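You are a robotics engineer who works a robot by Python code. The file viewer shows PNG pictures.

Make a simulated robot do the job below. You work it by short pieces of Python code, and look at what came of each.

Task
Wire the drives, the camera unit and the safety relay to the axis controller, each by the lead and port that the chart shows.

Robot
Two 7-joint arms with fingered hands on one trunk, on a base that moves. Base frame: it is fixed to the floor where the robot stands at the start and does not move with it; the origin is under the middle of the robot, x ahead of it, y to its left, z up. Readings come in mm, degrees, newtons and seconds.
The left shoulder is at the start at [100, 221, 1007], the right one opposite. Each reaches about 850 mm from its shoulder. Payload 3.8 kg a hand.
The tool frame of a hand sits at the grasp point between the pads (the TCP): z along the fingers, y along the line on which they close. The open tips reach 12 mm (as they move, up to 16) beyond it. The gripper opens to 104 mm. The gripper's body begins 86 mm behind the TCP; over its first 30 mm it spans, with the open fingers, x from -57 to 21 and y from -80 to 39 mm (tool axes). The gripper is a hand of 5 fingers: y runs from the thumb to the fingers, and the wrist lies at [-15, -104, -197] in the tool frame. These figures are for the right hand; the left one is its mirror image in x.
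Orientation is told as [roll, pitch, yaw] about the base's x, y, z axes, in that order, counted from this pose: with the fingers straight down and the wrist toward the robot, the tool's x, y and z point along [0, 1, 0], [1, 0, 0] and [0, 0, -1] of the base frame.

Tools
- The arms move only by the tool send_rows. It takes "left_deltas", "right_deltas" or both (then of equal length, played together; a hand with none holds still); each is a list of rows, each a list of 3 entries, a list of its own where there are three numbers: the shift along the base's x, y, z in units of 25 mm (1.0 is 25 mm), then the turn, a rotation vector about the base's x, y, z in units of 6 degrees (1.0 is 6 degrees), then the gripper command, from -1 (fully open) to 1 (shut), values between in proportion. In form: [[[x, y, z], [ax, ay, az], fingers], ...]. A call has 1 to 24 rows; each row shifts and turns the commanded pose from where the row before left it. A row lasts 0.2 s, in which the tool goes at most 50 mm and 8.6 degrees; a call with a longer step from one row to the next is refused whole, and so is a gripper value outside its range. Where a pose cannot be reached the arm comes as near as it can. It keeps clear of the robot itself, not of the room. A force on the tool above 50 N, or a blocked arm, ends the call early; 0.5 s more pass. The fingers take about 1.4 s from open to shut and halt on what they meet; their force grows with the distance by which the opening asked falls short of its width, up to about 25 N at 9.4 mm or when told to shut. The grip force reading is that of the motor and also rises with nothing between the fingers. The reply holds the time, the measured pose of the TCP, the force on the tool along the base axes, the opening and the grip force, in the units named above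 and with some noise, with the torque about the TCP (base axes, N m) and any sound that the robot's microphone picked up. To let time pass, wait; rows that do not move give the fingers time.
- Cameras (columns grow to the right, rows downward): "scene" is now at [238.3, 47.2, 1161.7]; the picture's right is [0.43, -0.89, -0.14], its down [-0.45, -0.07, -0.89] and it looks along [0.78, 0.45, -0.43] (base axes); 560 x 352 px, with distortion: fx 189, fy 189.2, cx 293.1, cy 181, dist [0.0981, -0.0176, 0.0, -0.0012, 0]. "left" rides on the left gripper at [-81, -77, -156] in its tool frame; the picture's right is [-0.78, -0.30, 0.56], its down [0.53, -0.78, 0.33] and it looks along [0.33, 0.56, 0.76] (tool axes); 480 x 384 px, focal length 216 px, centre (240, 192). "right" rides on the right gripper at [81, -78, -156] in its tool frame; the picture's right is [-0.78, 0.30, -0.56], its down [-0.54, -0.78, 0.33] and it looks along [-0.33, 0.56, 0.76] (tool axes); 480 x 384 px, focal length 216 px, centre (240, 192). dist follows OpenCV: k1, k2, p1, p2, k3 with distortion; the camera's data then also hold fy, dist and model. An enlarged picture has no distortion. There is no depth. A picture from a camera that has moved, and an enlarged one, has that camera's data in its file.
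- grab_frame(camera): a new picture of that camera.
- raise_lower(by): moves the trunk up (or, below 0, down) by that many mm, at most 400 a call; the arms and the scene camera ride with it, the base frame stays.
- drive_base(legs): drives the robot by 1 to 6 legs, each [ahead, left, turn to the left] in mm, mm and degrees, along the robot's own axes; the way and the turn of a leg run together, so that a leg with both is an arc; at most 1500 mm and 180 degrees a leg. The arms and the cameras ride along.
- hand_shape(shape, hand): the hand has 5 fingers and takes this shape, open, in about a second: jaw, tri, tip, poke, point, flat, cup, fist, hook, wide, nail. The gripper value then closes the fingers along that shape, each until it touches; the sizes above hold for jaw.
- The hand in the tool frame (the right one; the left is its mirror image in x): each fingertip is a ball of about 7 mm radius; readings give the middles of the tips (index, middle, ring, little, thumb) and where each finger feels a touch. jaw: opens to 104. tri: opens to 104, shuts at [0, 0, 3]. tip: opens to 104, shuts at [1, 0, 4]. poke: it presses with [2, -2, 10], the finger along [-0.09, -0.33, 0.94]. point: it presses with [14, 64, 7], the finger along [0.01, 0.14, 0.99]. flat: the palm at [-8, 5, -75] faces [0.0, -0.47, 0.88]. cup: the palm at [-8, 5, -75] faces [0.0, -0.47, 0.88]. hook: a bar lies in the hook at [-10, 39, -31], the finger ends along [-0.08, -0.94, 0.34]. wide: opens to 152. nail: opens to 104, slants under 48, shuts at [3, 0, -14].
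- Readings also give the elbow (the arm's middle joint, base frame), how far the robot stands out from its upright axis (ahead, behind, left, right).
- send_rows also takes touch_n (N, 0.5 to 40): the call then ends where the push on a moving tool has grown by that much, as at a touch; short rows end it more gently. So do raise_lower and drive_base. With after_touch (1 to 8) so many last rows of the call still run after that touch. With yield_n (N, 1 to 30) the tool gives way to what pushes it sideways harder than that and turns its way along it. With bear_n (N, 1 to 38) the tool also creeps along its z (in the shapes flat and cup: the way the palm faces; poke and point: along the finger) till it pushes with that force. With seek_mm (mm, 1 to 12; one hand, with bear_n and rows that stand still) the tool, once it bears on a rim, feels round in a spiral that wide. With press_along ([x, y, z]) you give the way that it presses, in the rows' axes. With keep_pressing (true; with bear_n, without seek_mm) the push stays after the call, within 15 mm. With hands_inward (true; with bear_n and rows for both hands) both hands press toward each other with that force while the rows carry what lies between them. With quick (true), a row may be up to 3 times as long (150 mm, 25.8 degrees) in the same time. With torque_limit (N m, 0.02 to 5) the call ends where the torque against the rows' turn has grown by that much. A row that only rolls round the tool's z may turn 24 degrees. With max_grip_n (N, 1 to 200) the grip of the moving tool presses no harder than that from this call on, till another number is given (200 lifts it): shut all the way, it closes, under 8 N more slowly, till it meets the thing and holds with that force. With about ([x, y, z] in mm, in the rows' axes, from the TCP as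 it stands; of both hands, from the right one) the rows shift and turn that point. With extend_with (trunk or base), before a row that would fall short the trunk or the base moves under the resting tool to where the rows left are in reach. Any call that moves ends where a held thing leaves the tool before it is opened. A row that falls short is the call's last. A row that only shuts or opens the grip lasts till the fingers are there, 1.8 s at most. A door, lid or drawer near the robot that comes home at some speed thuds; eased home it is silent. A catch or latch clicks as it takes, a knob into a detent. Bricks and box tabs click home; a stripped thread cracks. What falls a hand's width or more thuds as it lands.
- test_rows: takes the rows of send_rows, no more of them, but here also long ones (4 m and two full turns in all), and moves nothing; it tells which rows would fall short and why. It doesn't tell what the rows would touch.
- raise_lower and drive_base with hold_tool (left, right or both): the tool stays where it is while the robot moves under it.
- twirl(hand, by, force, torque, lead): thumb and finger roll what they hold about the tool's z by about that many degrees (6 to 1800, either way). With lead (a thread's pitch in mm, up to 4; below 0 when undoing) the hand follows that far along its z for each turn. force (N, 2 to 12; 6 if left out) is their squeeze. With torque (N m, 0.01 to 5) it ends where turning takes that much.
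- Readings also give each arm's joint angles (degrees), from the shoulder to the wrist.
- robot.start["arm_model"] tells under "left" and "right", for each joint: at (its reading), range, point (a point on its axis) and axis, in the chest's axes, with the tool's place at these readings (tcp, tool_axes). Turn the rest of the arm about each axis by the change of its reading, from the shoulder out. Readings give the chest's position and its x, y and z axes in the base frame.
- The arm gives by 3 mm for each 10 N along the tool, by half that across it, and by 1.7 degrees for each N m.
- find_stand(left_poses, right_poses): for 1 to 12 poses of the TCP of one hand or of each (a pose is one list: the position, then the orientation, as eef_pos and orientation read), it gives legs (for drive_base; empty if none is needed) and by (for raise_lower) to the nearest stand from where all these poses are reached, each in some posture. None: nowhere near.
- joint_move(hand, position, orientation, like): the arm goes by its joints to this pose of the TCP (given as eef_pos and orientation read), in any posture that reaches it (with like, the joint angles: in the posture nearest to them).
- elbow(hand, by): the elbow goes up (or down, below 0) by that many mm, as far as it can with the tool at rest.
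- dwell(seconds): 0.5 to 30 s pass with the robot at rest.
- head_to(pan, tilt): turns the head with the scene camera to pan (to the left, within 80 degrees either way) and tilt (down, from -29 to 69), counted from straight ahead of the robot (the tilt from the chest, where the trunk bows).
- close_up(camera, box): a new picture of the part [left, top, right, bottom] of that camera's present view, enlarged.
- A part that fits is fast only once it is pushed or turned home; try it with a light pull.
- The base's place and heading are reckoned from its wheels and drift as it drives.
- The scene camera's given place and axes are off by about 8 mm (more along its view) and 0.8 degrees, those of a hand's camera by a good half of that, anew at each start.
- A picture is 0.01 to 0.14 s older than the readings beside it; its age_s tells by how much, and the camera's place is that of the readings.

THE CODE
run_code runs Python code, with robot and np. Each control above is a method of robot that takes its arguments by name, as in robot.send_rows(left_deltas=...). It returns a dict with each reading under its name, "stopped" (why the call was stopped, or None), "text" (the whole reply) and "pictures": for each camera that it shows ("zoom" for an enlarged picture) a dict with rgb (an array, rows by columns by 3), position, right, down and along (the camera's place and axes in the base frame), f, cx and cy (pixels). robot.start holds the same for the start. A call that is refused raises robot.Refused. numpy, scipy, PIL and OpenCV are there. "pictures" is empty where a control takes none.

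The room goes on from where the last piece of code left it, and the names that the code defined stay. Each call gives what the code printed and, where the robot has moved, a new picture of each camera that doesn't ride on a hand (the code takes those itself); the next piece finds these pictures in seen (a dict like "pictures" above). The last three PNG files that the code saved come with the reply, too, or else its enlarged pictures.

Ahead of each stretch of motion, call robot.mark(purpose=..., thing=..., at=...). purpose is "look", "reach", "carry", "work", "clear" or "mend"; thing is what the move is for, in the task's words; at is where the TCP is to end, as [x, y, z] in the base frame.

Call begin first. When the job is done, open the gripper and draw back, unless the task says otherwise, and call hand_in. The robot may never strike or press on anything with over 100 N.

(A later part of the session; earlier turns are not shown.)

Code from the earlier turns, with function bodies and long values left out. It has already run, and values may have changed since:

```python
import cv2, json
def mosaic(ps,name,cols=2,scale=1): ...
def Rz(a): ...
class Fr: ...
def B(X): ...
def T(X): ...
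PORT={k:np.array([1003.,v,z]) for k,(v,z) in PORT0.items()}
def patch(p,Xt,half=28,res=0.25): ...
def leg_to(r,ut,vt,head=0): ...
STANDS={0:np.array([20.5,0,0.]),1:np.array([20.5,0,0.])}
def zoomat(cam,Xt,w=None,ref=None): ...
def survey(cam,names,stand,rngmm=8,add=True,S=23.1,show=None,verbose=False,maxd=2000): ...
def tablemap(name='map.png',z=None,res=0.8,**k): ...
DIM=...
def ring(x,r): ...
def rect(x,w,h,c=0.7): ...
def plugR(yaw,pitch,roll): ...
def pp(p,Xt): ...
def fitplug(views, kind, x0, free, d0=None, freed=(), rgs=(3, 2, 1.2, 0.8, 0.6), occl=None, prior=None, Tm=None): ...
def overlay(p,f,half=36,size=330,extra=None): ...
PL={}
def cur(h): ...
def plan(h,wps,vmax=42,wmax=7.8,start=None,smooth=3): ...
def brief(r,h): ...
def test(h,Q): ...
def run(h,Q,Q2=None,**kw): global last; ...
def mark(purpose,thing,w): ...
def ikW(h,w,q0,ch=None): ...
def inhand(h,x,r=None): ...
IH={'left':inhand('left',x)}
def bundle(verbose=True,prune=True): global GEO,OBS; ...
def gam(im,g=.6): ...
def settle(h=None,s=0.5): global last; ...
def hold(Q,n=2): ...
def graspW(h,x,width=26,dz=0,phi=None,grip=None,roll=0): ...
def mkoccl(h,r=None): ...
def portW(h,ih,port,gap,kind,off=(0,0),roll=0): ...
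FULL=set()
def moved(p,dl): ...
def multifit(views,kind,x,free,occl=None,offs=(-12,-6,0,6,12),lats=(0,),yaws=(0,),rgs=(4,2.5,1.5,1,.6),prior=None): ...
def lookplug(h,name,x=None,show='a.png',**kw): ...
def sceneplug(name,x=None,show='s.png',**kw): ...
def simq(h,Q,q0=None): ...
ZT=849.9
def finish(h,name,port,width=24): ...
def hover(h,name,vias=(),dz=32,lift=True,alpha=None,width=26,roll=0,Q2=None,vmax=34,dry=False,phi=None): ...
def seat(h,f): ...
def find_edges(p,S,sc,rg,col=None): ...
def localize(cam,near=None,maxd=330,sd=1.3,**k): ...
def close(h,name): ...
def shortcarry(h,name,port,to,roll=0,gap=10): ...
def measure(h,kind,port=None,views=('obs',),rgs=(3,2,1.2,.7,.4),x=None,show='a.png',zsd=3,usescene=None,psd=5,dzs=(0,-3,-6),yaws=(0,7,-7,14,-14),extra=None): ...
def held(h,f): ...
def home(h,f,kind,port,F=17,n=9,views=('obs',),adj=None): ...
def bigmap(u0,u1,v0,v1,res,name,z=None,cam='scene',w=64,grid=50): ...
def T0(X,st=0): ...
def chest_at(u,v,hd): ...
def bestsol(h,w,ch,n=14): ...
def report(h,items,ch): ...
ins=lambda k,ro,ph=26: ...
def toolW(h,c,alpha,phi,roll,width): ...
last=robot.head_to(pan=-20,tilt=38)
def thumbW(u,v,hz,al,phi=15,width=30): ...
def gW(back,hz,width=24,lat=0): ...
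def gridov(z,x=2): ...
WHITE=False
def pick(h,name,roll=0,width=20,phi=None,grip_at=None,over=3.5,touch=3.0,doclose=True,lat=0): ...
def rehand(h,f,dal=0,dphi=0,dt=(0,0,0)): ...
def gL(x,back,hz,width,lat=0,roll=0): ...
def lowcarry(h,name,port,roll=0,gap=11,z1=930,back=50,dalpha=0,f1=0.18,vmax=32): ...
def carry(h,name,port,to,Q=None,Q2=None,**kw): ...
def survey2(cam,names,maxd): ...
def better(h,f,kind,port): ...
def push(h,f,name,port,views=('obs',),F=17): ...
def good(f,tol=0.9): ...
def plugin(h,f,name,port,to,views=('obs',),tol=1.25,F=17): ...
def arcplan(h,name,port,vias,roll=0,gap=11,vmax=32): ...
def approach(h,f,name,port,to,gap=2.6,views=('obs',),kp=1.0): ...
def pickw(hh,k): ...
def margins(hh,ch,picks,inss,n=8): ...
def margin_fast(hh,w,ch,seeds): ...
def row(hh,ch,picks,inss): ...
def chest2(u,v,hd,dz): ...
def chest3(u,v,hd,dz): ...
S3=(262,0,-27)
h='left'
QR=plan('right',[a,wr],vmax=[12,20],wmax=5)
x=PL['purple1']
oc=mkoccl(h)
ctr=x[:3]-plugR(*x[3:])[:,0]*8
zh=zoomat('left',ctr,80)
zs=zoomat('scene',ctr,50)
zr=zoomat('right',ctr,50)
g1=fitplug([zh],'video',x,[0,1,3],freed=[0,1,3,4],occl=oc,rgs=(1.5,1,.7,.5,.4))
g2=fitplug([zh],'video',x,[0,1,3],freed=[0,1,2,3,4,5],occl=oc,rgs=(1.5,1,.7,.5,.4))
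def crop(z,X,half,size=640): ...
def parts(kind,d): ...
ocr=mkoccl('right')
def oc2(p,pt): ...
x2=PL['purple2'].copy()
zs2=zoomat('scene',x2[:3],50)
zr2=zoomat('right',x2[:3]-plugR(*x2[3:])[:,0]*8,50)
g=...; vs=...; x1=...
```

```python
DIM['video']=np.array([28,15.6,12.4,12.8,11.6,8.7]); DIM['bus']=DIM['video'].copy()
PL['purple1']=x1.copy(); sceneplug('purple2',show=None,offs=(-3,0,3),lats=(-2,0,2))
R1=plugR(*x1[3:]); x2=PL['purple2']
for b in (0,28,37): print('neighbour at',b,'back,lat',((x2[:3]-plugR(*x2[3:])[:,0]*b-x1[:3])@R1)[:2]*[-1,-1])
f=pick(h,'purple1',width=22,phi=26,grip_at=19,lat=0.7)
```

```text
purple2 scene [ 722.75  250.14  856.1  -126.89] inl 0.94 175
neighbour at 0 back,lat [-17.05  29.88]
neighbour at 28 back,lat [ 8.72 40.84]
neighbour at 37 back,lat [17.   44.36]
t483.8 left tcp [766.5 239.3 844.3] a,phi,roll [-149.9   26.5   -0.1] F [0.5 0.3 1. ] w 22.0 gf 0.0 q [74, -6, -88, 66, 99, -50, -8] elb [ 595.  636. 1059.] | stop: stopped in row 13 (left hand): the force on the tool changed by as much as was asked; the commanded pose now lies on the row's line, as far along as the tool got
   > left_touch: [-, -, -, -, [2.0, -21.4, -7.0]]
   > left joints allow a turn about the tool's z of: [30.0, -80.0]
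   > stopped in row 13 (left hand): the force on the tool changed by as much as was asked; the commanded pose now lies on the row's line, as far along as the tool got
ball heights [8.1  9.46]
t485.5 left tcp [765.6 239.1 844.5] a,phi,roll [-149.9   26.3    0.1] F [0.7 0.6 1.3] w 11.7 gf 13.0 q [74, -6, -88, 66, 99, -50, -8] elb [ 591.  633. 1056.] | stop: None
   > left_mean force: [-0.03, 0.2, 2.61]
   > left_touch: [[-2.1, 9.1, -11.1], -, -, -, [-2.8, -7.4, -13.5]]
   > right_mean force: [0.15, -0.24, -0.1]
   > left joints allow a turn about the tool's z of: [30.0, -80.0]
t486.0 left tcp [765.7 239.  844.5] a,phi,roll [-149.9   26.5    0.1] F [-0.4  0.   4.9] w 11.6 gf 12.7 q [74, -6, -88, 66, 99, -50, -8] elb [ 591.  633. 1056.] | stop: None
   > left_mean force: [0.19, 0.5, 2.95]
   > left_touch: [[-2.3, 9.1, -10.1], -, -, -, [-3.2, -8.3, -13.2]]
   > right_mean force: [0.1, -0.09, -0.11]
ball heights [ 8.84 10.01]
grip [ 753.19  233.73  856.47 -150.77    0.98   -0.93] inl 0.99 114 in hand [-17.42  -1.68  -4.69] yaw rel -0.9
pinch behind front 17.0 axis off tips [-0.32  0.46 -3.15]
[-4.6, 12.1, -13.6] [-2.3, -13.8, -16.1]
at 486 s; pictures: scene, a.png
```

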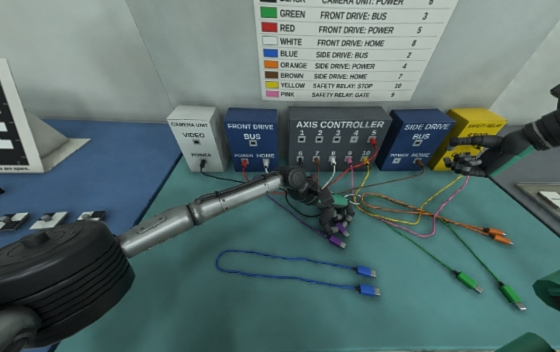

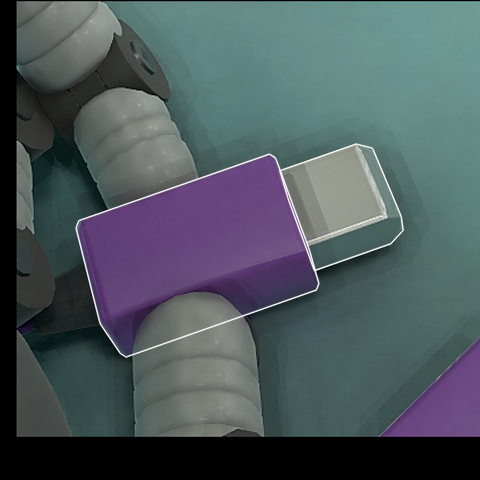

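```python
wp=portW(h,IH[h],'VIDEO',11,'video'); c=cur(h); a=c.copy(); a[2]+=22; e=wp.copy(); e[0]-=16; e[2]+=2; print(wp)
Q=plan(h,[a,[785,310,925,-120,26,0,0],[900,600,958,-14,26,0,0],e,wp],vmax=[8,24,28,20,8]); print(len(Q)); test(h,Q); simq(h,Q)
QR=plan('right',[np.array([895,320,1030,0,28,72,24.])],vmax=20); QR=np.r_[[QR[0]]*max(len(Q)-len(QR),0),QR]; test('right',QR); simq('right',QR)
```

```text
[965.47 650.68 957.1    0.9   25.53   1.05   0.  ]
29
every row is in reach
left fingertips at the last pose, as now bent (base frame): [[666.0, 941.0, 969.0], [643.0, 917.0, 1004.0], [627.0, 908.0, 1003.0], [616.0, 904.0, 1003.0], [673.0, 916.0, 970.0]]
0 [ 74.  -6. -88.  66.  99. -50.  -8.] err 0.0 elbow [ 594.  633. 1057.]
4 [ 77.  -3. -88.  72.  97. -49.   0.] err 0.1 elbow [ 598.  654. 1071.]
8 [ 88.  15. -93.  97.  72. -42.  51.] err 0.2 elbow [ 584.  741. 1123.]
12 [ 88.  25. -92. 109.  48. -55.  91.] err 0.0 elbow [ 558.  786. 1127.]
16 [ 88.  27. -90. 110.  39. -75. 115.] err 0.0 elbow [ 550.  796. 1128.]
20 [ 88.  24. -88. 101.  38. -93. 132.] err 0.0 elbow [ 560.  784. 1130.]
24 [ 89.  16. -87.  79.  39. -99. 138.] err 0.0 elbow [ 581.  750. 1133.]
28 [ 90.  11. -87.  67.  39. -97. 136.] err 0.1 elbow [ 594.  723. 1135.]
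every row is in reach
right fingertips at the last pose, as now bent (base frame): [[711.0, 576.0, 1016.0], [692.0, 553.0, 1045.0], [674.0, 549.0, 1048.0], [662.0, 545.0, 1049.0], [707.0, 586.0, 1053.0]]
0 [ 81. 112. -81.  95. 122. -63. 106.] err 0.0 elbow [ 461. -101. 1196.]
4 [ 81. 112. -81.  95. 122. -63. 106.] err 0.0 elbow [ 461. -101. 1196.]
8 [ 81. 112. -81.  95. 122. -63. 106.] err 0.0 elbow [ 461. -101. 1196.]
12 [ 80. 113. -79. 104. 119. -59. 115.] err 0.0 elbow [ 461. -101. 1199.]
16 [ 79. 110. -76. 114. 113. -55. 129.] err 0.0 elbow [ 474. -100. 1199.]
20 [ 78. 104. -72. 121. 105. -53. 145.] err 0.0 elbow [ 503.  -97. 1192.]
24 [ 77.  94. -69. 125.  94. -53. 161.] err 0.0 elbow [ 549.  -86. 1177.]
28 [ 69.  85. -59. 125.  89. -56. 169.] err 7.1 elbow [ 589.  -69. 1159.]
at 486 s; pictures: scene
```

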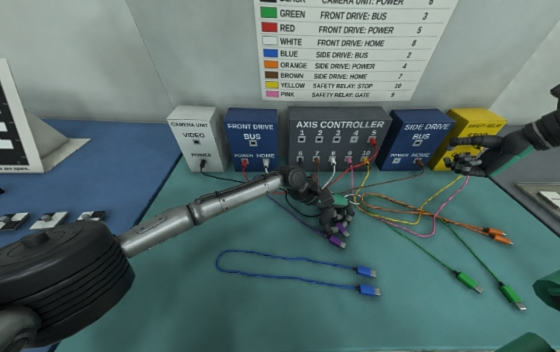

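```python
QR=plan('right',[np.array([895,290,1030,8,28,72,24.])],vmax=20); QR=np.r_[[QR[0]]*max(len(Q)-len(QR),0),QR]
if carry(h,'purple1','VIDEO','camera unit VIDEO',Q=Q,Q2=QR):
    f=measure(h,'video','VIDEO',dzs=(0,-3,-6,3))
```

```text
t492.8 left tcp [965.4 650.4 955.1] a,phi,roll [ 0.6 25.3  1.3] F [ 0.3  0.  -0.6] w 11.3 gf 5.7 q [88, 10, -85, 67, 37, -97, 135] elb [ 595.  725. 1132.] | stop: None
   > left_mean force: [0.47, 0.29, 0.03]
   > left_touch: [[-3.1, 8.1, -13.0], -, -, -, [-2.9, -8.2, -15.1]]
   > right_mean force: [0.11, 0.08, -0.04]
   > left joints allow a turn about the tool's z of: [130.0, -50.0]
   > right joints allow a turn about the tool's z of: [70.0, -70.0]
t492.8 right tcp [ 894.7  290.8 1029.5] a,phi,roll [ 8.2 28.4 71.9] F [ 0.4 -0.3 -0.7] w 23.6 gf 0.1 q [75, 90, -67, 122, 99, -55, 153] elb [ 571.  -79. 1173.] | stop: None
   > left_mean force: [0.47, 0.29, 0.03]
   > left_touch: [[-3.1, 8.1, -13.0], -, -, -, [-2.9, -8.2, -15.1]]
   > right_mean force: [0.11, 0.08, -0.04]
   > left joints allow a turn about the tool's z of: [130.0, -50.0]
   > right joints allow a turn about the tool's z of: [70.0, -70.0]
left local shift [0.61 0.58 0.39] ['VIDEO'] res 0.00
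right local shift [ 1.16 -1.52 -0.31] ['VIDEO', 'fBUS', '1', '2', '3'] res 0.24
hand  [979.68 648.47 967.59  -0.28   1.85  -0.42] inl 0.96 115
all   [979.46 648.57 967.4    1.04  -0.5   -1.72] inl 0.87 213 sd [0.05 0.06 0.07 0.38 0.46 0.62]
TIP-PORT [-10.13   0.38  -1.12] front -22.93
pinch behind front 17.7 axis off tips [ 0.   -0.98 -1.69]
at 493 s; pictures: scene, a.png
```

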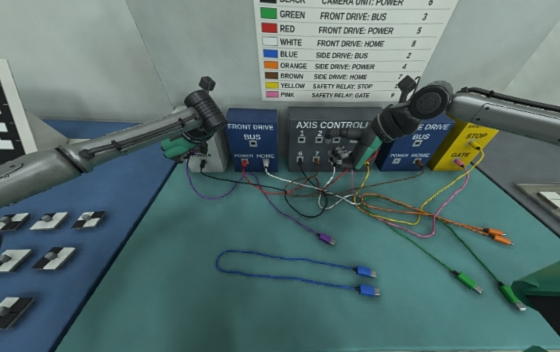

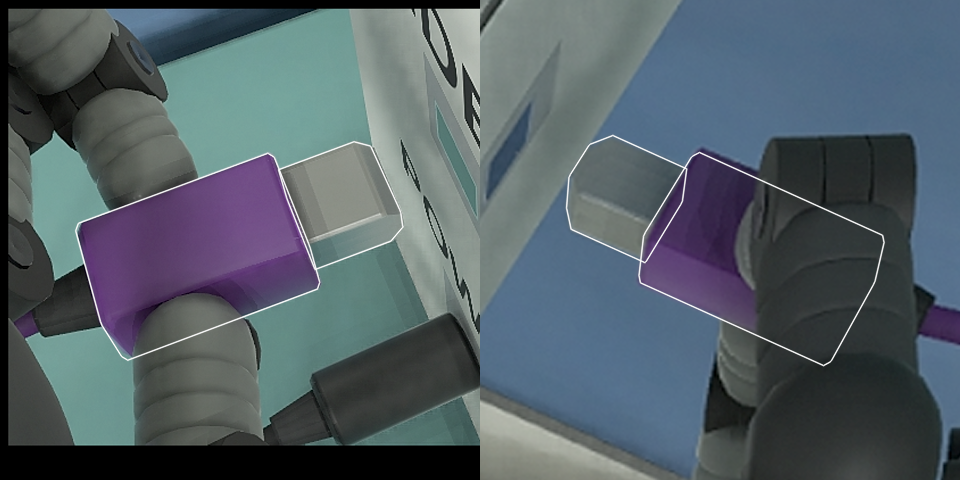

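```python
def polish(h,f,kind,port,show='a.png'):
    # let each side view slide a little along u, which the hand camera fixes best
    oc=mkoccl(h); best=None; free=[0,1,2,3,4] if kind in('jack','barrel') else [0,1,2,3,4,5]; x0=f['x']
    pr=lambda xx,dd:np.r_[(xx[4]-x0[4])/5,(xx[5]-x0[5])/4]
    for du in (-1.2,-0.8,-0.4,0,0.4,0.8,1.2):
        vs=[f['views'][0]]+[moved(z,np.array([du,0,0])) for z in f['views'][1:]]
        g=fitplug(vs,kind,x0,free,rgs=(1.4,1,.7,.5,.4),occl=oc,prior=pr); s=(2*g['inl']-1)*g['n']-abs(du)*3
        if best is None or s>best[0]: best=(s,g,vs,du)
    g=best[1]; g['dh']=f['dh']; g['views']=best[2]; g['xh']=g['x']; g['snap']=f.get('snap',False)
    g['tip']=g['x'][:3]+g['dh']+plugR(*g['x'][3:])[:,0]*DIM[kind][3]-PORT[port]
    print('polish du',best[3],g['x'],'inl %.2f'%g['inl'],g['n'],'TIP-PORT',g['tip'])
    mosaic([gam(overlay(z,g,size=480,half=32,extra='w' if WHITE else None),.8) for z in g['views']],show,len(g['views'])); IH[h]=inhand(h,g['x']); return g
f=polish(h,f,'video','VIDEO')
f=approach(h,f,'purple1','VIDEO','camera unit VIDEO',gap=2.4)
f=polish(h,f,'video','VIDEO')
```

```text
polish du 0.4 [979.7  648.56 967.4    0.54   0.13  -1.71] inl 0.89 216 TIP-PORT [-9.88  0.27 -0.99]
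step [ 7.47  0.36  1.11 -0.54 -0.13  1.71  0.  ]
t494.7 left tcp [972.5 650.8 956. ] a,phi,roll [ 0.3 25.4  2.6] F [ 0.4 -0.6 -0.1] w 11.3 gf 5.7 q [89, 9, -86, 64, 36, -96, 134] elb [ 597.  715. 1128.] | stop: None
   > left_mean force: [0.17, -0.14, -0.33]
   > left_touch: [[-3.1, 7.2, -13.0], -, -, -, [-2.7, -9.9, -15.4]]
   > right_mean force: [-0.24, -0.05, 0.15]
   > left joints allow a turn about the tool's z of: [130.0, -40.0]
left local shift [ 0.54 -0.6  -0.24] ['VIDEO'] res 0.00
right local shift [ 1.17 -1.39 -0.13] ['VIDEO', 'fBUS', '1', '2', '3'] res 0.23
hand  [986.62 650.81 967.77  -0.33   1.44   0.18] inl 0.96 114
all   [986.4  650.2  968.84   0.89  -0.39  -0.34] inl 0.80 207 sd [0.06 0.06 0.07 0.44 0.5  0.64]
TIP-PORT [-3.27  0.79 -0.29] front -16.06
pinch behind front 17.6 axis off tips [-0.02  0.61 -1.15]
polish du 0.8 [986.39 650.21 968.81   0.95  -0.51  -0.4 ] inl 0.80 206 TIP-PORT [-3.27  0.82 -0.35]
at 495 s; pictures: scene, a.png
```

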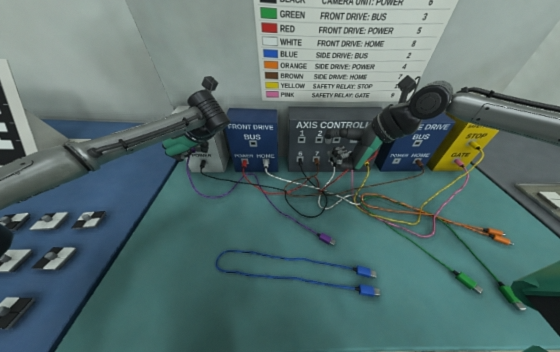

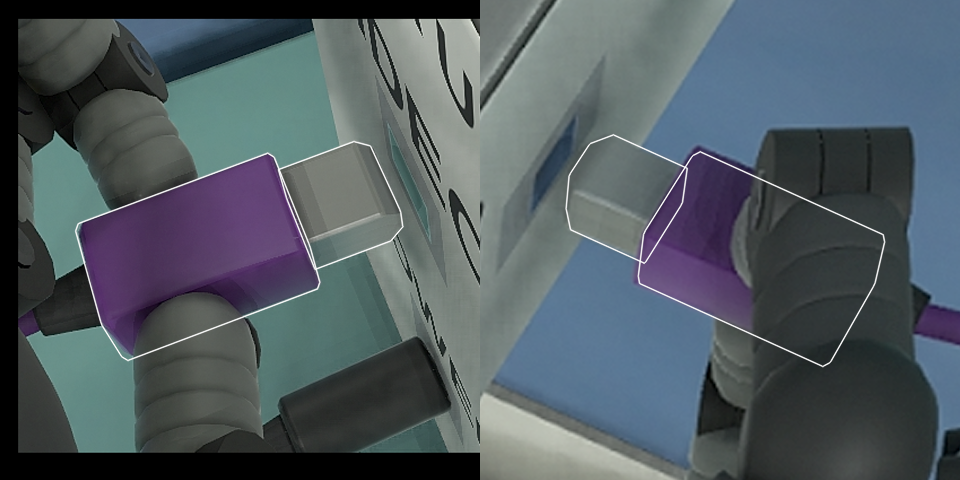

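```python
def polish(h,f,kind,port,show='a.png',dus=(-1.6,-0.8,0,0.8,1.6),dzs=(-1.2,0,1.2),verbose=False):
    oc=mkoccl(h); res=[]; free=[0,1,2,3,4] if kind in('jack','barrel') else [0,1,2,3,4,5]; x0=f['x']; xh=f.get('xh',x0)
    rd=x0[:3]-T(f['views'][0]['position']); rd/=rd[2]
    pr=lambda xx,dd:np.r_[(xx[4]-x0[4])/5,(xx[5]-x0[5])/4]
    for du in dus:
        vs=[f['views'][0]]+[moved(z,np.array([du,0,0])) for z in f['views'][1:]]
        for dz in dzs:
            x1=xh.copy(); x1[:3]+=rd*(x0[2]+dz-xh[2])
            g=fitplug(vs,kind,x1,free,rgs=(1.0,.7,.5,.4),occl=oc,prior=pr); s=(2*g['inl']-1)*g['n']-abs(du)*2
            res.append((s,g,vs,du))
            if verbose: print(du,dz,g['x'],round(g['inl'],2),g['n'])
    best=max(res,key=lambda r:r[0])
    g=best[1]; g['dh']=f['dh']; g['views']=best[2]; g['xh']=g['x']; g['snap']=f.get('snap',False)
    g['tip']=g['x'][:3]+g['dh']+plugR(*g['x'][3:])[:,0]*DIM[kind][3]-PORT[port]
    print('polish du',best[3],g['x'],'inl %.2f'%g['inl'],g['n'],'TIP-PORT',g['tip'])
    mosaic([gam(overlay(z,g,size=600,half=26,extra='w' if WHITE else None),.7) for z in g['views']],show,len(g['views'])); IH[h]=inhand(h,g['x']); return g
f=measure(h,'video','VIDEO',zsd=2,psd=3,dzs=(0,))
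f=polish(h,f,'video','VIDEO',verbose=True)
```

```text
left local shift [ 0.53 -0.6  -0.24] ['VIDEO'] res 0.00
right local shift [ 1.17 -1.39 -0.13] ['VIDEO', 'fBUS', '1', '2', '3'] res 0.23
hand  [986.62 650.78 967.82  -0.26   1.17   0.04] inl 0.96 114
all   [986.45 650.18 968.87   0.43   0.35   0.38] inl 0.75 211 sd [0.06 0.06 0.06 0.46 0.54 0.68]
TIP-PORT [-3.22  0.67 -0.09] front -16.02
pinch behind front 17.6 axis off tips [ 0.    0.73 -1.35]
-1.6 -1.2 [986.5  650.17 968.95  -0.55   1.91   2.19] 0.73 190
-1.6 0 [986.48 650.25 968.81   0.03   0.48   1.37] 0.78 192
-1.6 1.2 [986.5  650.17 968.94  -0.6    2.     2.28] 0.72 191
-0.8 -1.2 [986.59 650.48 968.38  -0.83   2.38   1.72] 0.72 200
-0.8 0 [986.49 650.18 968.92  -0.48   1.75   1.99] 0.69 203
-0.8 1.2 [986.59 650.47 968.39  -0.85   2.42   1.68] 0.72 200
0 -1.2 [986.59 650.5  968.35  -0.99   2.68   1.39] 0.71 206
0 0 [986.45 650.19 968.86   0.38   0.41   0.42] 0.76 210
0 1.2 [986.46 650.19 968.86   0.36   0.44   0.45] 0.76 210
0.8 -1.2 [986.48 650.4  968.54   0.52  -0.01   2.35] 0.76 211
0.8 0 [986.49 650.21 968.87  -0.32   1.46   1.67] 0.73 210
0.8 1.2 [986.58 650.51 968.32  -0.62   2.     1.8 ] 0.75 210
1.6 -1.2 [986.61 650.53 968.28  -1.06   2.74   1.35] 0.75 206
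1.6 0 [986.49 650.23 968.83  -0.44   1.69   1.92] 0.74 212
1.6 1.2 [986.49 650.23 968.84  -0.4    1.62   1.87] 0.74 211
polish du 0 [986.45 650.19 968.86   0.38   0.41   0.42] inl 0.76 210 TIP-PORT [-3.21  0.67 -0.09]
at 495 s; pictures: a.png
```

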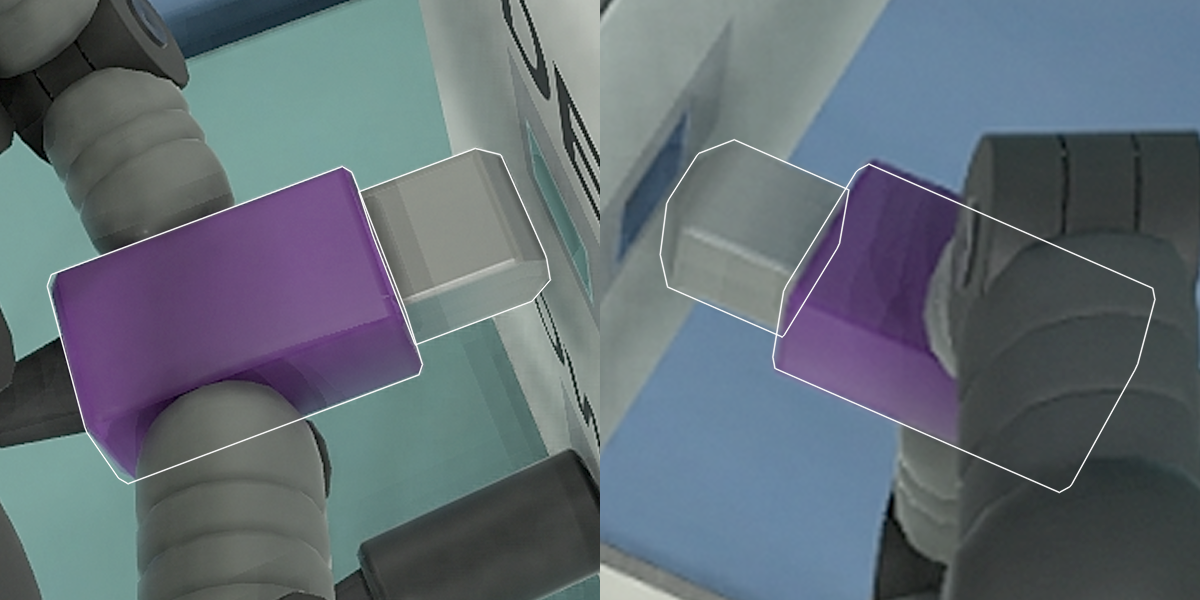

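```python
oc=mkoccl(h)
for du in (-0.4,0,0.4,0.8):
    vs=[f['views'][0],moved(f['views'][1],np.array([du,0,0]))]; x0=f['x'].copy(); x0[1:3]+=[0.12,-0.25]; x0[5]=0
    g=fitplug(vs,'video',x0,[0,1,2,3,4,5],d0=[28,15.3,13,12.8,11.6,8.7],freed=[0,1,2,3,4,5],rgs=(1,.7,.5,.4),occl=oc,prior=lambda xx,dd:np.r_[xx[5]/2,(dd-[28,15.4,12.8,12.8,11.6,8.7])/0.6])
    print(du,g['x'],g['d'],round(g['inl'],2),g['n'],g['x'][:3]+f['dh']+plugR(*g['x'][3:])[:,0]*12.8-PORT['VIDEO'])
# the socket itself, from the scene camera
z=zoomat('scene',PORT['1']); im,gg,ok=patch(z,PORT['1'],14,0.05); z2=zoomat('right',PORT['fBUS']); im2,gg,ok=patch(z2,PORT['fBUS'],14,0.05); z3=zoomat('scene',PORT['2']); im3,gg,ok=patch(z3,PORT['2'],14,0.05)
ims=[]
for m in (im,im3,im2):
    m=np.ascontiguousarray(gam(np.clip(m,0,255).astype(np.uint8),.7)); c=m.shape[0]//2
    cv2.rectangle(m,(c-116,c-87),(c+116,c+87),(255,0,0),1); ims.append(m)
mosaic(ims,'a.png',3,0.8)
```

```text
-0.4 [986.45 650.32 968.65  -0.57   1.98   0.75] [27.76 15.06 13.26 12.9  11.77  8.36] 0.86 206 [-3.22  0.59  0.05]
0 [986.41 650.34 968.63  -0.52   1.9    0.73] [27.71 15.07 13.23 12.94 11.77  8.36] 0.86 210 [-3.26  0.62  0.01]
0.4 [986.54 650.34 968.62  -0.5    1.87   0.83] [27.79 15.07 13.24 12.81 11.78  8.35] 0.9 211 [-3.14  0.63 -0.01]
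0.8 [986.92 650.35 968.61  -0.47   1.79   0.75] [28.02 15.05 13.26 12.42 11.77  8.36] 0.91 211 [-2.75  0.64 -0.03]
at 495 s; pictures: a.png
```

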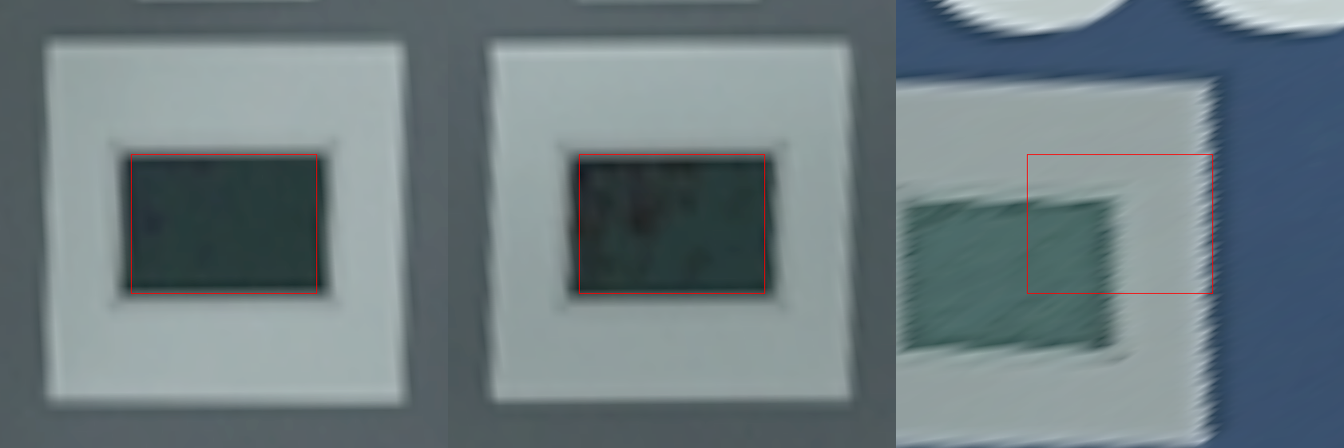

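```python
DIM['video']=np.array([27.9,15.1,13.2,12.7,11.8,8.4]); DIM['bus']=DIM['video'].copy()
f=polish(h,f,'video','VIDEO',dus=(0,0.4,0.8),dzs=(0,))
f=push(h,f,'purple1','VIDEO')
print(f.get('done'))
if f.get('done'): finish(h,'purple1','VIDEO',width=25); tablemap()
```

```text
polish du 0.4 [986.64 650.34 968.62  -0.51   1.82   0.81] inl 0.90 211 TIP-PORT [-3.13  0.63 -0.02]
t497.2 left tcp [979.7 649.1 955.7] a,phi,roll [ 0.3 25.4  2.6] F [0.5 0.6 0. ] w 10.6 gf 11.5 q [89, 7, -85, 60, 36, -95, 132] elb [ 599.  707. 1132.] | stop: stopped in row 10 (left hand): the force on the tool changed by as much as was asked; the commanded pose now lies on the row's line, as far along as the tool got
   > left_touch: [[-2.2, 7.0, -11.1], -, -, -, [-2.9, -9.6, -14.3]]
   > left joints allow a turn about the tool's z of: [120.0, -30.0]
   > stopped in row 10 (left hand): the force on the tool changed by as much as was asked; the commanded pose now lies on the row's line, as far along as the tool got
hand went in by 4.0 mean F [ 0.33 -0.39  0.27]
left local shift [ 0.03 -0.23 -0.12] ['VIDEO'] res 0.00
right local shift [ 1.23 -1.4  -0.3 ] ['VIDEO', 'fBUS', '1', '2', '3'] res 0.23
hand  [995.8  648.97 968.59   0.18   2.33  -0.19] inl 0.95 64
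all   [995.77 649.09 968.35   0.21   2.21   0.32] inl 0.92 119 sd [0.08 0.07 0.08 0.66 0.74 0.62]
TIP-PORT [ 5.5  -0.1  -0.08] front -7.19
pinch behind front 19.8 axis off tips [ 0.08  1.2  -2.12]
t499.9 left tcp [989.  651.3 956.4] a,phi,roll [ 0.4 25.3  2.6] F [-9.4  1.2 -0.4] w 10.7 gf 24.8 q [89, 5, -85, 56, 35, -94, 131] elb [ 605.  697. 1129.] | stop: None
   > left_mean force: [-10.4, -3.57, -0.84]
   > left_touch: [[-1.0, 6.7, -10.2], -, -, -, [-1.8, -8.7, -10.9]]
   > right_mean force: [0.08, -0.16, 0.02]
   > left joints allow a turn about the tool's z of: [110.0, -20.0]
   > heard: snap
left no port seen
right local shift [ 1.96 -2.59 -0.87] ['fBUS', '1', '2', '3'] res 0.33
hand  [1002.71  649.14  968.79   -1.35    0.36    0.4 ] inl 1.00 38
all   [1002.65  649.36  968.36   -1.26   -0.03    1.05] inl 0.87 70 sd [0.12 0.13 0.15 0.94 1.36 0.68]
TIP-PORT [12.35  0.08 -0.46] front -0.35
pinch behind front 17.7 axis off tips [-0.   -0.09 -2.14]
True
t502.3 left tcp [987.4 649.6 954.6] a,phi,roll [ 0.3 25.3  2.7] F [ 2.4 -2.6  0.3] w 9.5 gf 24.7 q [89, 6, -85, 58, 35, -94, 131] elb [ 605.  702. 1132.] | stop: None
   > left_mean force: [-0.03, -0.38, -0.24]
   > left_touch: [[-2.2, 7.3, -9.9], -, -, -, [-5.1, -9.0, -12.0]]
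   > right_mean force: [-0.09, 0.03, -0.15]
   > left joints allow a turn about the tool's z of: [120.0, -30.0]
pull: hand moved -1.6, force 2.4
t503.8 left tcp [986.2 651.3 956.2] a,phi,roll [ 0.4 25.3  2.5] F [0.1 0.9 0.1] w 25.3 gf 0.2 q [89, 6, -85, 58, 35, -94, 132] elb [ 605.  702. 1132.] | stop: None
   > left_mean force: [0.94, -0.07, 0.23]
   > right_mean force: [0.01, -0.05, 0.05]
   > left joints allow a turn about the tool's z of: [120.0, -30.0]
at 504 s; pictures: scene, a.png, map.png
```

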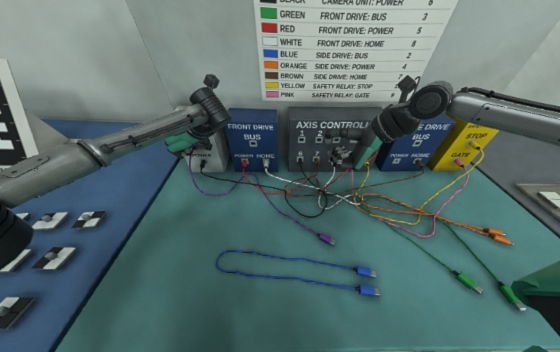

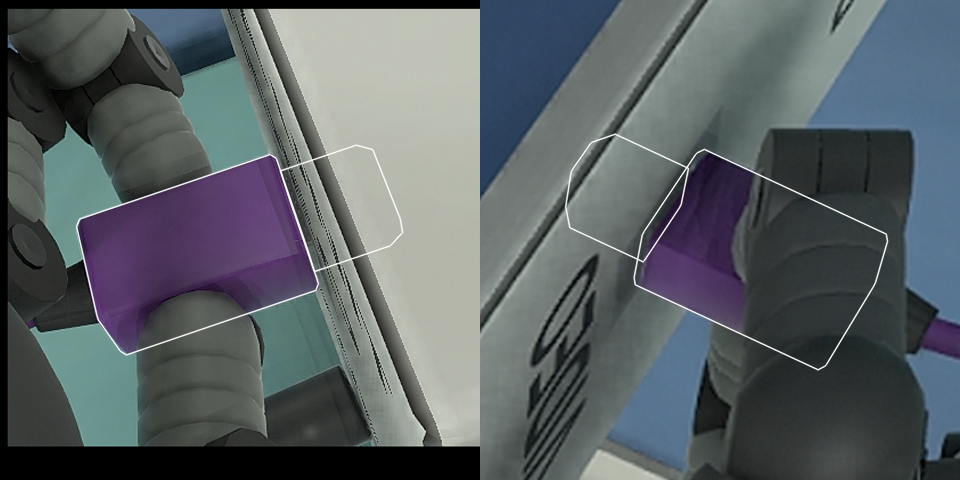

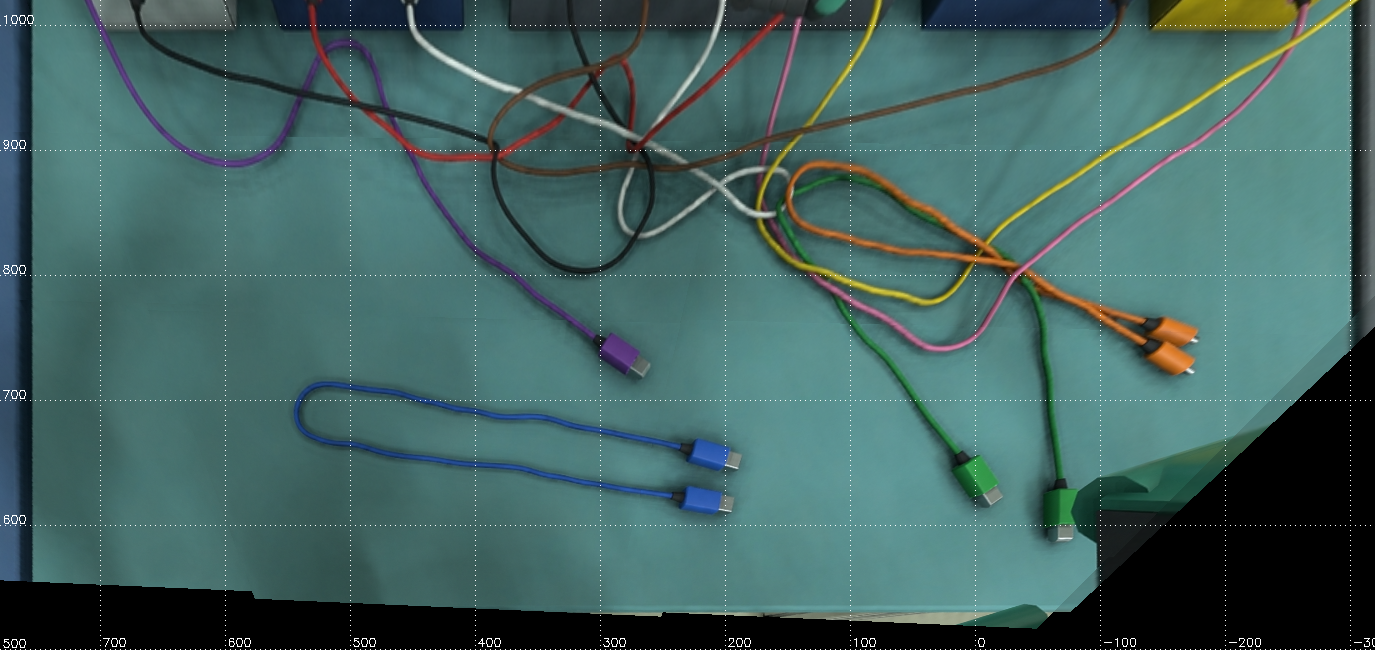

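```python
for k in ('purple1','purple2','green1','green2','blue1','blue2'): PL[k][2]=ZT+6.6
f=sceneplug('purple2',(730,274,-122),yaws=(-6,0,6),offs=(-5,0,5),lats=(-3,0,3))
wl=graspW(h,PL['purple2'],width=24,dz=55); cl=cur(h); a=cl.copy(); a[:3]+=[-14,0,26]
QL=plan(h,[a,[880,560,985,-25,26,0,24],wl],vmax=[12,32,32]); test(h,QL); ql=simq(h,QL)
wr=np.array([860,-100,1030,0,28,55,24.]); QR=plan('right',[wr],vmax=24); test('right',QR); qr=simq('right',QR)
for dz in (20,40,60):
    ch=chest3(346,391,16.6,dz); qr,er=ikW('right',wr,qr,ch); ql,el=ikW('left',wl,ql,ch)
for s in np.linspace(0,1,17):
    ch=chest3(346+(S3[0]-346)*s,391+(S3[1]-391)*s,16.6+(S3[2]-16.6)*s,60)
    qr,er=ikW('right',wr,qr,ch); ql,el=ikW('left',wl,ql,ch)
    if round(s*16)%2==0: print(round(s,2),qr.round(0),round(er,1),ql.round(0),round(el,1))
print(leg_to(last,*S3))
```

```text
purple2 scene [ 729.47  273.98  856.5  -124.2 ] inl 0.91 174
every row is in reach
left fingertips at the last pose, as now bent (base frame): [[589.0, 509.0, 914.0], [573.0, 540.0, 940.0], [576.0, 559.0, 939.0], [578.0, 573.0, 939.0], [550.0, 522.0, 915.0]]
0 [ 89.   6. -85.  57.  35. -94. 131.] err 0.1 elbow [ 602.  700. 1131.]
4 [ 90.  12. -84.  72.  37. -99. 132.] err 0.0 elbow [ 591.  730. 1138.]
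8 [ 88.  23. -83. 103.  38. -96. 129.] err 0.0 elbow [ 562.  781. 1129.]
12 [ 85.  27. -86. 114.  38. -79. 115.] err 0.0 elbow [ 548.  796. 1117.]
16 [ 84.  26. -90. 115.  43. -59.  94.] err 0.1 elbow [ 552.  789. 1108.]
20 [ 85.  16. -95. 105.  62. -42.  63.] err 0.2 elbow [ 577.  749. 1109.]
22 [ 86.  13. -96. 101.  70. -39.  52.] err 0.1 elbow [ 586.  732. 1109.]
every row is in reach
right fingertips at the last pose, as now bent (base frame): [[809.0, 163.0, 1022.0], [787.0, 149.0, 1055.0], [769.0, 145.0, 1057.0], [757.0, 142.0, 1059.0], [802.0, 183.0, 1055.0]]
0 [ 75.  90. -67. 121.  99. -55. 153.] err 0.0 elbow [ 570.  -78. 1169.]
4 [ 75. 100. -67. 121. 105. -56. 142.] err 0.0 elbow [ 524.  -92. 1188.]
8 [ 76. 110. -70. 117. 112. -59. 128.] err 0.0 elbow [ 475.  -99. 1204.]
12 [ 77. 116. -72. 109. 115. -63. 116.] err 0.0 elbow [ 444.  -98. 1212.]
16 [ 78. 118. -74.  98. 117. -67. 104.] err 0.0 elbow [ 433.  -97. 1213.]
19 [ 78. 118. -74.  91. 116. -70.  98.] err 0.2 elbow [ 434.  -98. 1212.]
0.0 [ 75. 112. -84.  88. 115. -62.  97.] 0.0 [  77.   10. -101.   92.   71.  -32.   46.] 0.2
0.12 [ 74. 102. -79.  93. 108. -61. 108.] 0.1 [  78.   24. -102.   99.   73.  -30.   43.] 0.2
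0.25 [ 74.  90. -75.  95. 100. -62. 119.] 0.1 [  79.   38. -103.  105.   77.  -28.   38.] 0.2
0.38 [ 76.  77. -74.  95.  93. -65. 127.] 0.1 [  80.   52. -103.  109.   84.  -26.   28.] 0.4
0.5 [ 78.  62. -75.  92.  87. -67. 134.] 0.1 [  79.   66. -103.  112.   95.  -26.   15.] 0.5
0.62 [ 80.  47. -77.  87.  84. -68. 138.] 0.1 [  76.   80. -101.  113.  108.  -27.   -2.] 0.5
0.75 [ 82.  32. -79.  80.  81. -68. 141.] 0.1 [  74.   92. -101.  111.  124.  -29.  -20.] 0.4
0.88 [ 83.  17. -80.  70.  80. -68. 141.] 0.1 [  75.  103. -104.  108.  137.  -33.  -36.] 0.2
1.0 [ 84.   0. -81.  57.  80. -67. 140.] 0.2 [  78.  112. -109.  102.  146.  -40.  -49.] 0.1
[-52.535396585348074, -403.93825114181453, -44.126690927950904]
at 504 s; pictures: scene, s.png
```

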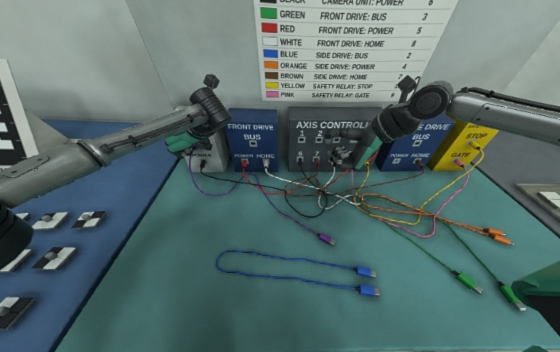

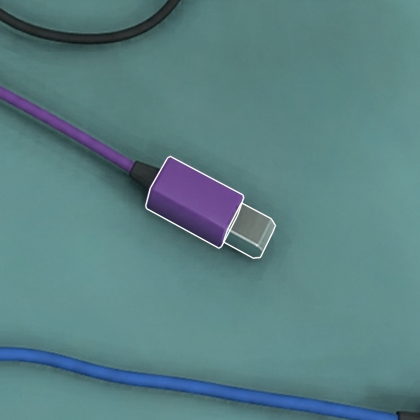

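```python
wr=np.array([868,-55,1030,0,28,62,24.]); QR=plan('right',[wr],vmax=22)
mark('reach','purple lead plug',graspW(h,PL['purple2']))
run(h,hold(QL,1),QR)
last=robot.raise_lower(by=60,hold_tool='both'); brief(last,'left'); brief(last,'right'); print(last['chest position'],last['chest axes'])
if not last['stopped']:
    last=robot.drive_base(legs=[leg_to(last,*S3)],hold_tool='both'); brief(last,'left'); brief(last,'right')
    x,y,hd=last['robot x, y, heading']; print(T([x,y,0]),hd-np.degrees(Fr.th))
```

```text
t508.6 left tcp [734.8 283.6 901.4] a,phi,roll [-124.3   27.9    0.2] F [ 0.1 -0.4 -0.4] w 25.3 gf 0.0 q [85, 13, -96, 102, 70, -39, 52] elb [ 585.  732. 1108.] | stop: None
   > left joints allow a turn about the tool's z of: [120.0, -120.0]
   > right joints allow a turn about the tool's z of: [70.0, -180.0]
t508.6 right tcp [ 866.8  -53.6 1028.2] a,phi,roll [-0.4 27.5 61.9] F [ 0.6 -0.2  0.4] w 23.6 gf 0.0 q [77, 118, -75, 95, 122, -67, 102] elb [ 440.  -97. 1213.] | stop: None
   > left joints allow a turn about the tool's z of: [120.0, -120.0]
   > right joints allow a turn about the tool's z of: [70.0, -180.0]
t510.3 left tcp [733.9 283.8 898.4] a,phi,roll [-124.2   27.9    0.1] F [ 0.3 -0.2 -0.3] w 25.3 gf 0.1 q [78, 11, -102, 94, 69, -32, 48] elb [ 570.  722. 1148.] | stop: None
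t510.3 right tcp [ 866.3  -54.6 1027.7] a,phi,roll [-0.4 27.4 61.9] F [-0.5 -0.2  0.6] w 23.6 gf 0.0 q [77, 113, -85, 93, 121, -59, 100] elb [ 441. -104. 1261.] | stop: None
[157.7, 483.1, 1234.7] [[0.8132, 0.5787, -0.0616], [-0.5798, 0.8148, 0.0001], [0.0503, 0.0356, 0.9981]]
t519.1 left tcp [730.9 291.6 901.1] a,phi,roll [-123.7   28.     0.2] F [0.1 0.6 0.9] w 25.3 gf 0.0 q [87, 115, -114, 102, 141, -43, -46] elb [ 418.  481. 1229.] | stop: None
t519.1 right tcp [ 868.8  -44.  1029.6] a,phi,roll [ 0.9 27.9 62.1] F [ 1.3 -0.1  0.1] w 23.6 gf 0.0 q [84, -4, -80, 55, 83, -64, 141] elb [ 469. -293. 1186.] | stop: None
[263.31   0.86   0.  ] -26.073309072049092
at 519 s; pictures: scene
```

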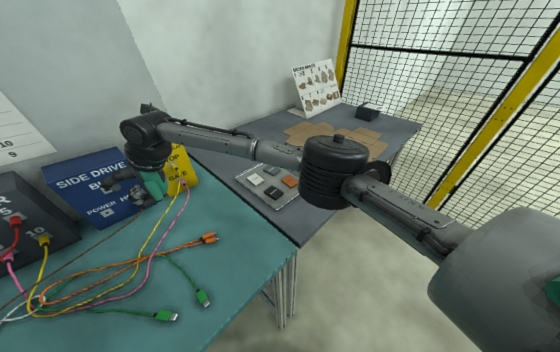

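```python
robot.mark(purpose='look',thing='axis controller ports and leads',at=[float(x) for x in last['left_eef_pos']])
last=robot.head_to(pan=35,tilt=40)
settle()
STAND=3; STANDS[3]=STANDS[2].copy()
nm=[k for k in PORT if k not in FULL]; print(nm)
for cam in ['scene','left','right']:
    o=survey(cam,nm,3,S=22.3,rngmm=22,add=False,verbose=True,show='sv_'+cam+'.png')
    print(cam,len(o))
```

```text
['fBUS', 'sBUS', 'sPOW', '1', '2', '3', '4']
scene fBUS [18.99 -5.16] w,h,q 23.0 22.8 16.2
scene sBUS [12.58  1.25] w,h,q 22.2 22.4 15.4
scene sPOW [12.55  0.96] w,h,q 22.4 22.2 13.6
scene 1 [15.42 -3.1 ] w,h,q 22.7 22.6 15.1
scene 2 [14.45 -2.47] w,h,q 22.8 22.6 15.4
scene 3 [13.76 -1.88] w,h,q 22.4 22.5 16.0
scene 4 [13.05 -1.21] w,h,q 22.5 22.5 15.2
scene 7
left sPOW [13.71  0.48] w,h,q 21.8 22.1 21.1
left 2 [11.77 -1.2 ] w,h,q 22.6 22.7 19.1
left 3 [11.3  -0.92] w,h,q 22.1 22.6 18.3
left 4 [11.15 -0.64] w,h,q 22.1 22.5 18.4
left 4
right sBUS [12.39  3.27] w,h,q 22.3 22.0 19.4
right sPOW [12.82  2.78] w,h,q 22.8 22.0 19.6
right 2
at 521 s; pictures: scene, sv_scene.png, sv_left.png, sv_right.png
```

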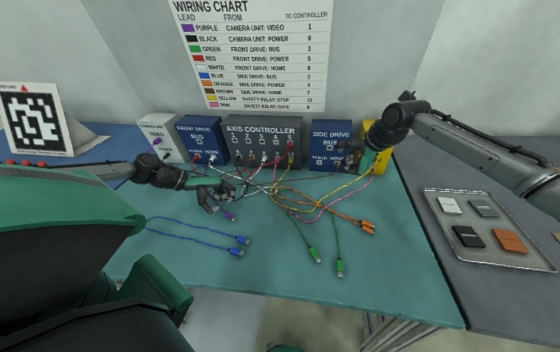

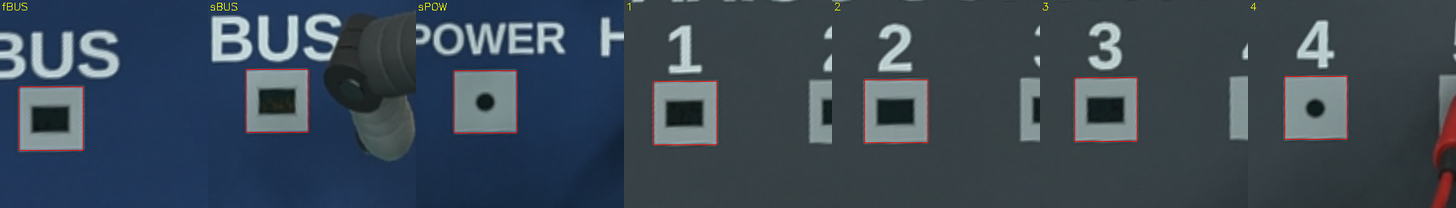

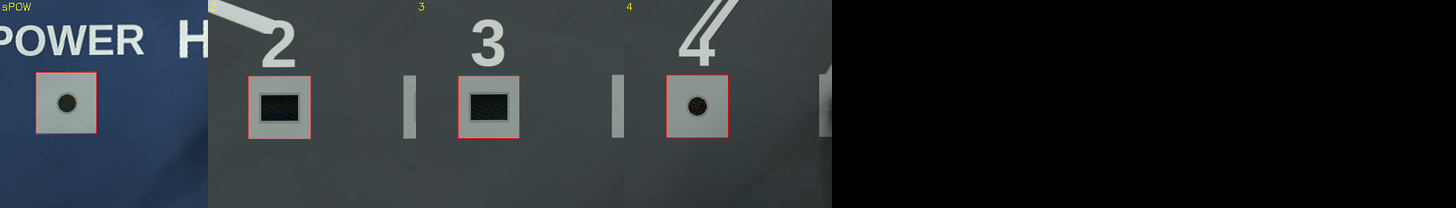

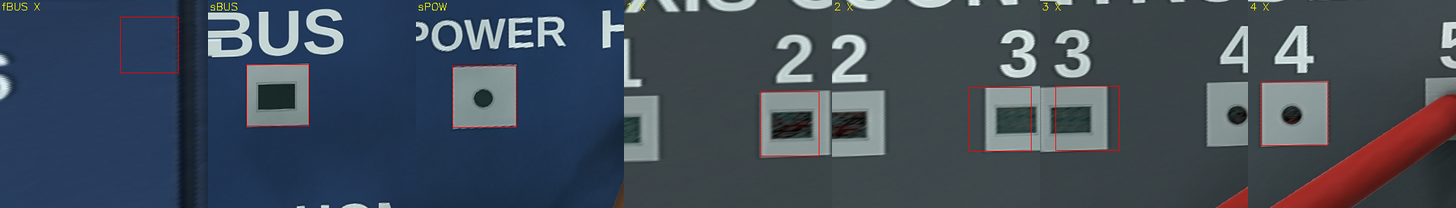

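```python
for cam in ['scene','left','right']:
    o=survey(cam,nm,3,S=22.3,rngmm=22,add=True)
bundle(verbose=False,prune=False)
o=survey('right',['fBUS','1','2','3','4'],3,S=22.3,rngmm=8,add=True)
bundle()
for cam in ['scene','left','right']:
    o=survey(cam,nm,3,S=22.3,rngmm=8,add=False,verbose=True)
bigmap(520,1010,-320,760,0.8,'map.png')
f=lookplug(h,'purple2',offs=(-4,0,4),lats=(-3,0,3)); print(cur(h),cur('right'))
```

```text
n 199 median 0.06 max 0.28 bad []
z [969.21 899.21 984.21 909.21] sd 0.14
scene [ 3.88 -1.38  0.83  0.5  -0.19  0.04] sd [0.3  0.52 0.22 0.05 0.03 0.03]
left [ 1.56 -0.64  2.14  0.37  0.39  0.01] sd [0.23 0.15 0.16 0.02 0.03 0.02]
right [ 4.62  0.38 -1.23 -0.48 -0.36 -0.24] sd [0.2  0.17 0.18 0.02 0.02 0.03]
stand [ 19.51 -35.98   2.56] clean pose noise [0.41 0.43 0.21 0.05 0.07 0.03]
scene fBUS [-0.89  0.3 ] w,h,q 22.3 22.4 16.1
scene sBUS [-0.59 -0.02] w,h,q 22.3 22.5 15.2
scene sPOW [-0.56 -0.06] w,h,q 22.5 22.3 14.0
scene 1 [-0.71  0.25] w,h,q 22.3 22.4 15.9
scene 2 [-0.55  0.22] w,h,q 22.4 22.5 16.0
scene 3 [-0.62  0.19] w,h,q 22.1 22.4 15.7
scene 4 [-0.68  0.13] w,h,q 22.3 22.4 15.1
left sPOW [-0.19 -0.07] w,h,q 22.4 22.1 22.3
left 2 [-0.36 -0.09] w,h,q 22.3 22.3 19.6
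left 3 [-0.38 -0.09] w,h,q 22.0 22.3 17.8
left 4 [-0.47 -0.09] w,h,q 22.2 22.3 18.9
right fBUS [ 1.69 -0.37] w,h,q 22.3 22.3 14.6
right sBUS [ 0.45 -0.03] w,h,q 22.2 22.3 20.4
right sPOW [ 0.45 -0.01] w,h,q 22.4 22.1 20.2
right 1 [ 1.26 -0.34] w,h,q 22.2 22.4 15.9
right 2 [ 1.2  -0.27] w,h,q 22.4 22.3 17.7
right 3 [ 1.04 -0.26] w,h,q 22.1 22.4 19.5
right 4 [ 0.81 -0.21] w,h,q 22.2 22.4 20.7
purple2 hand [ 730.37  274.88  856.5  -124.04] inl 0.87 104
[ 735.8   283.99  901.1  -125.01   27.9     0.2    24.  ] [ 866.38  -54.36 1029.4    -0.31   27.8    62.1    24.  ]
at 521 s; pictures: map.png, a.png
```

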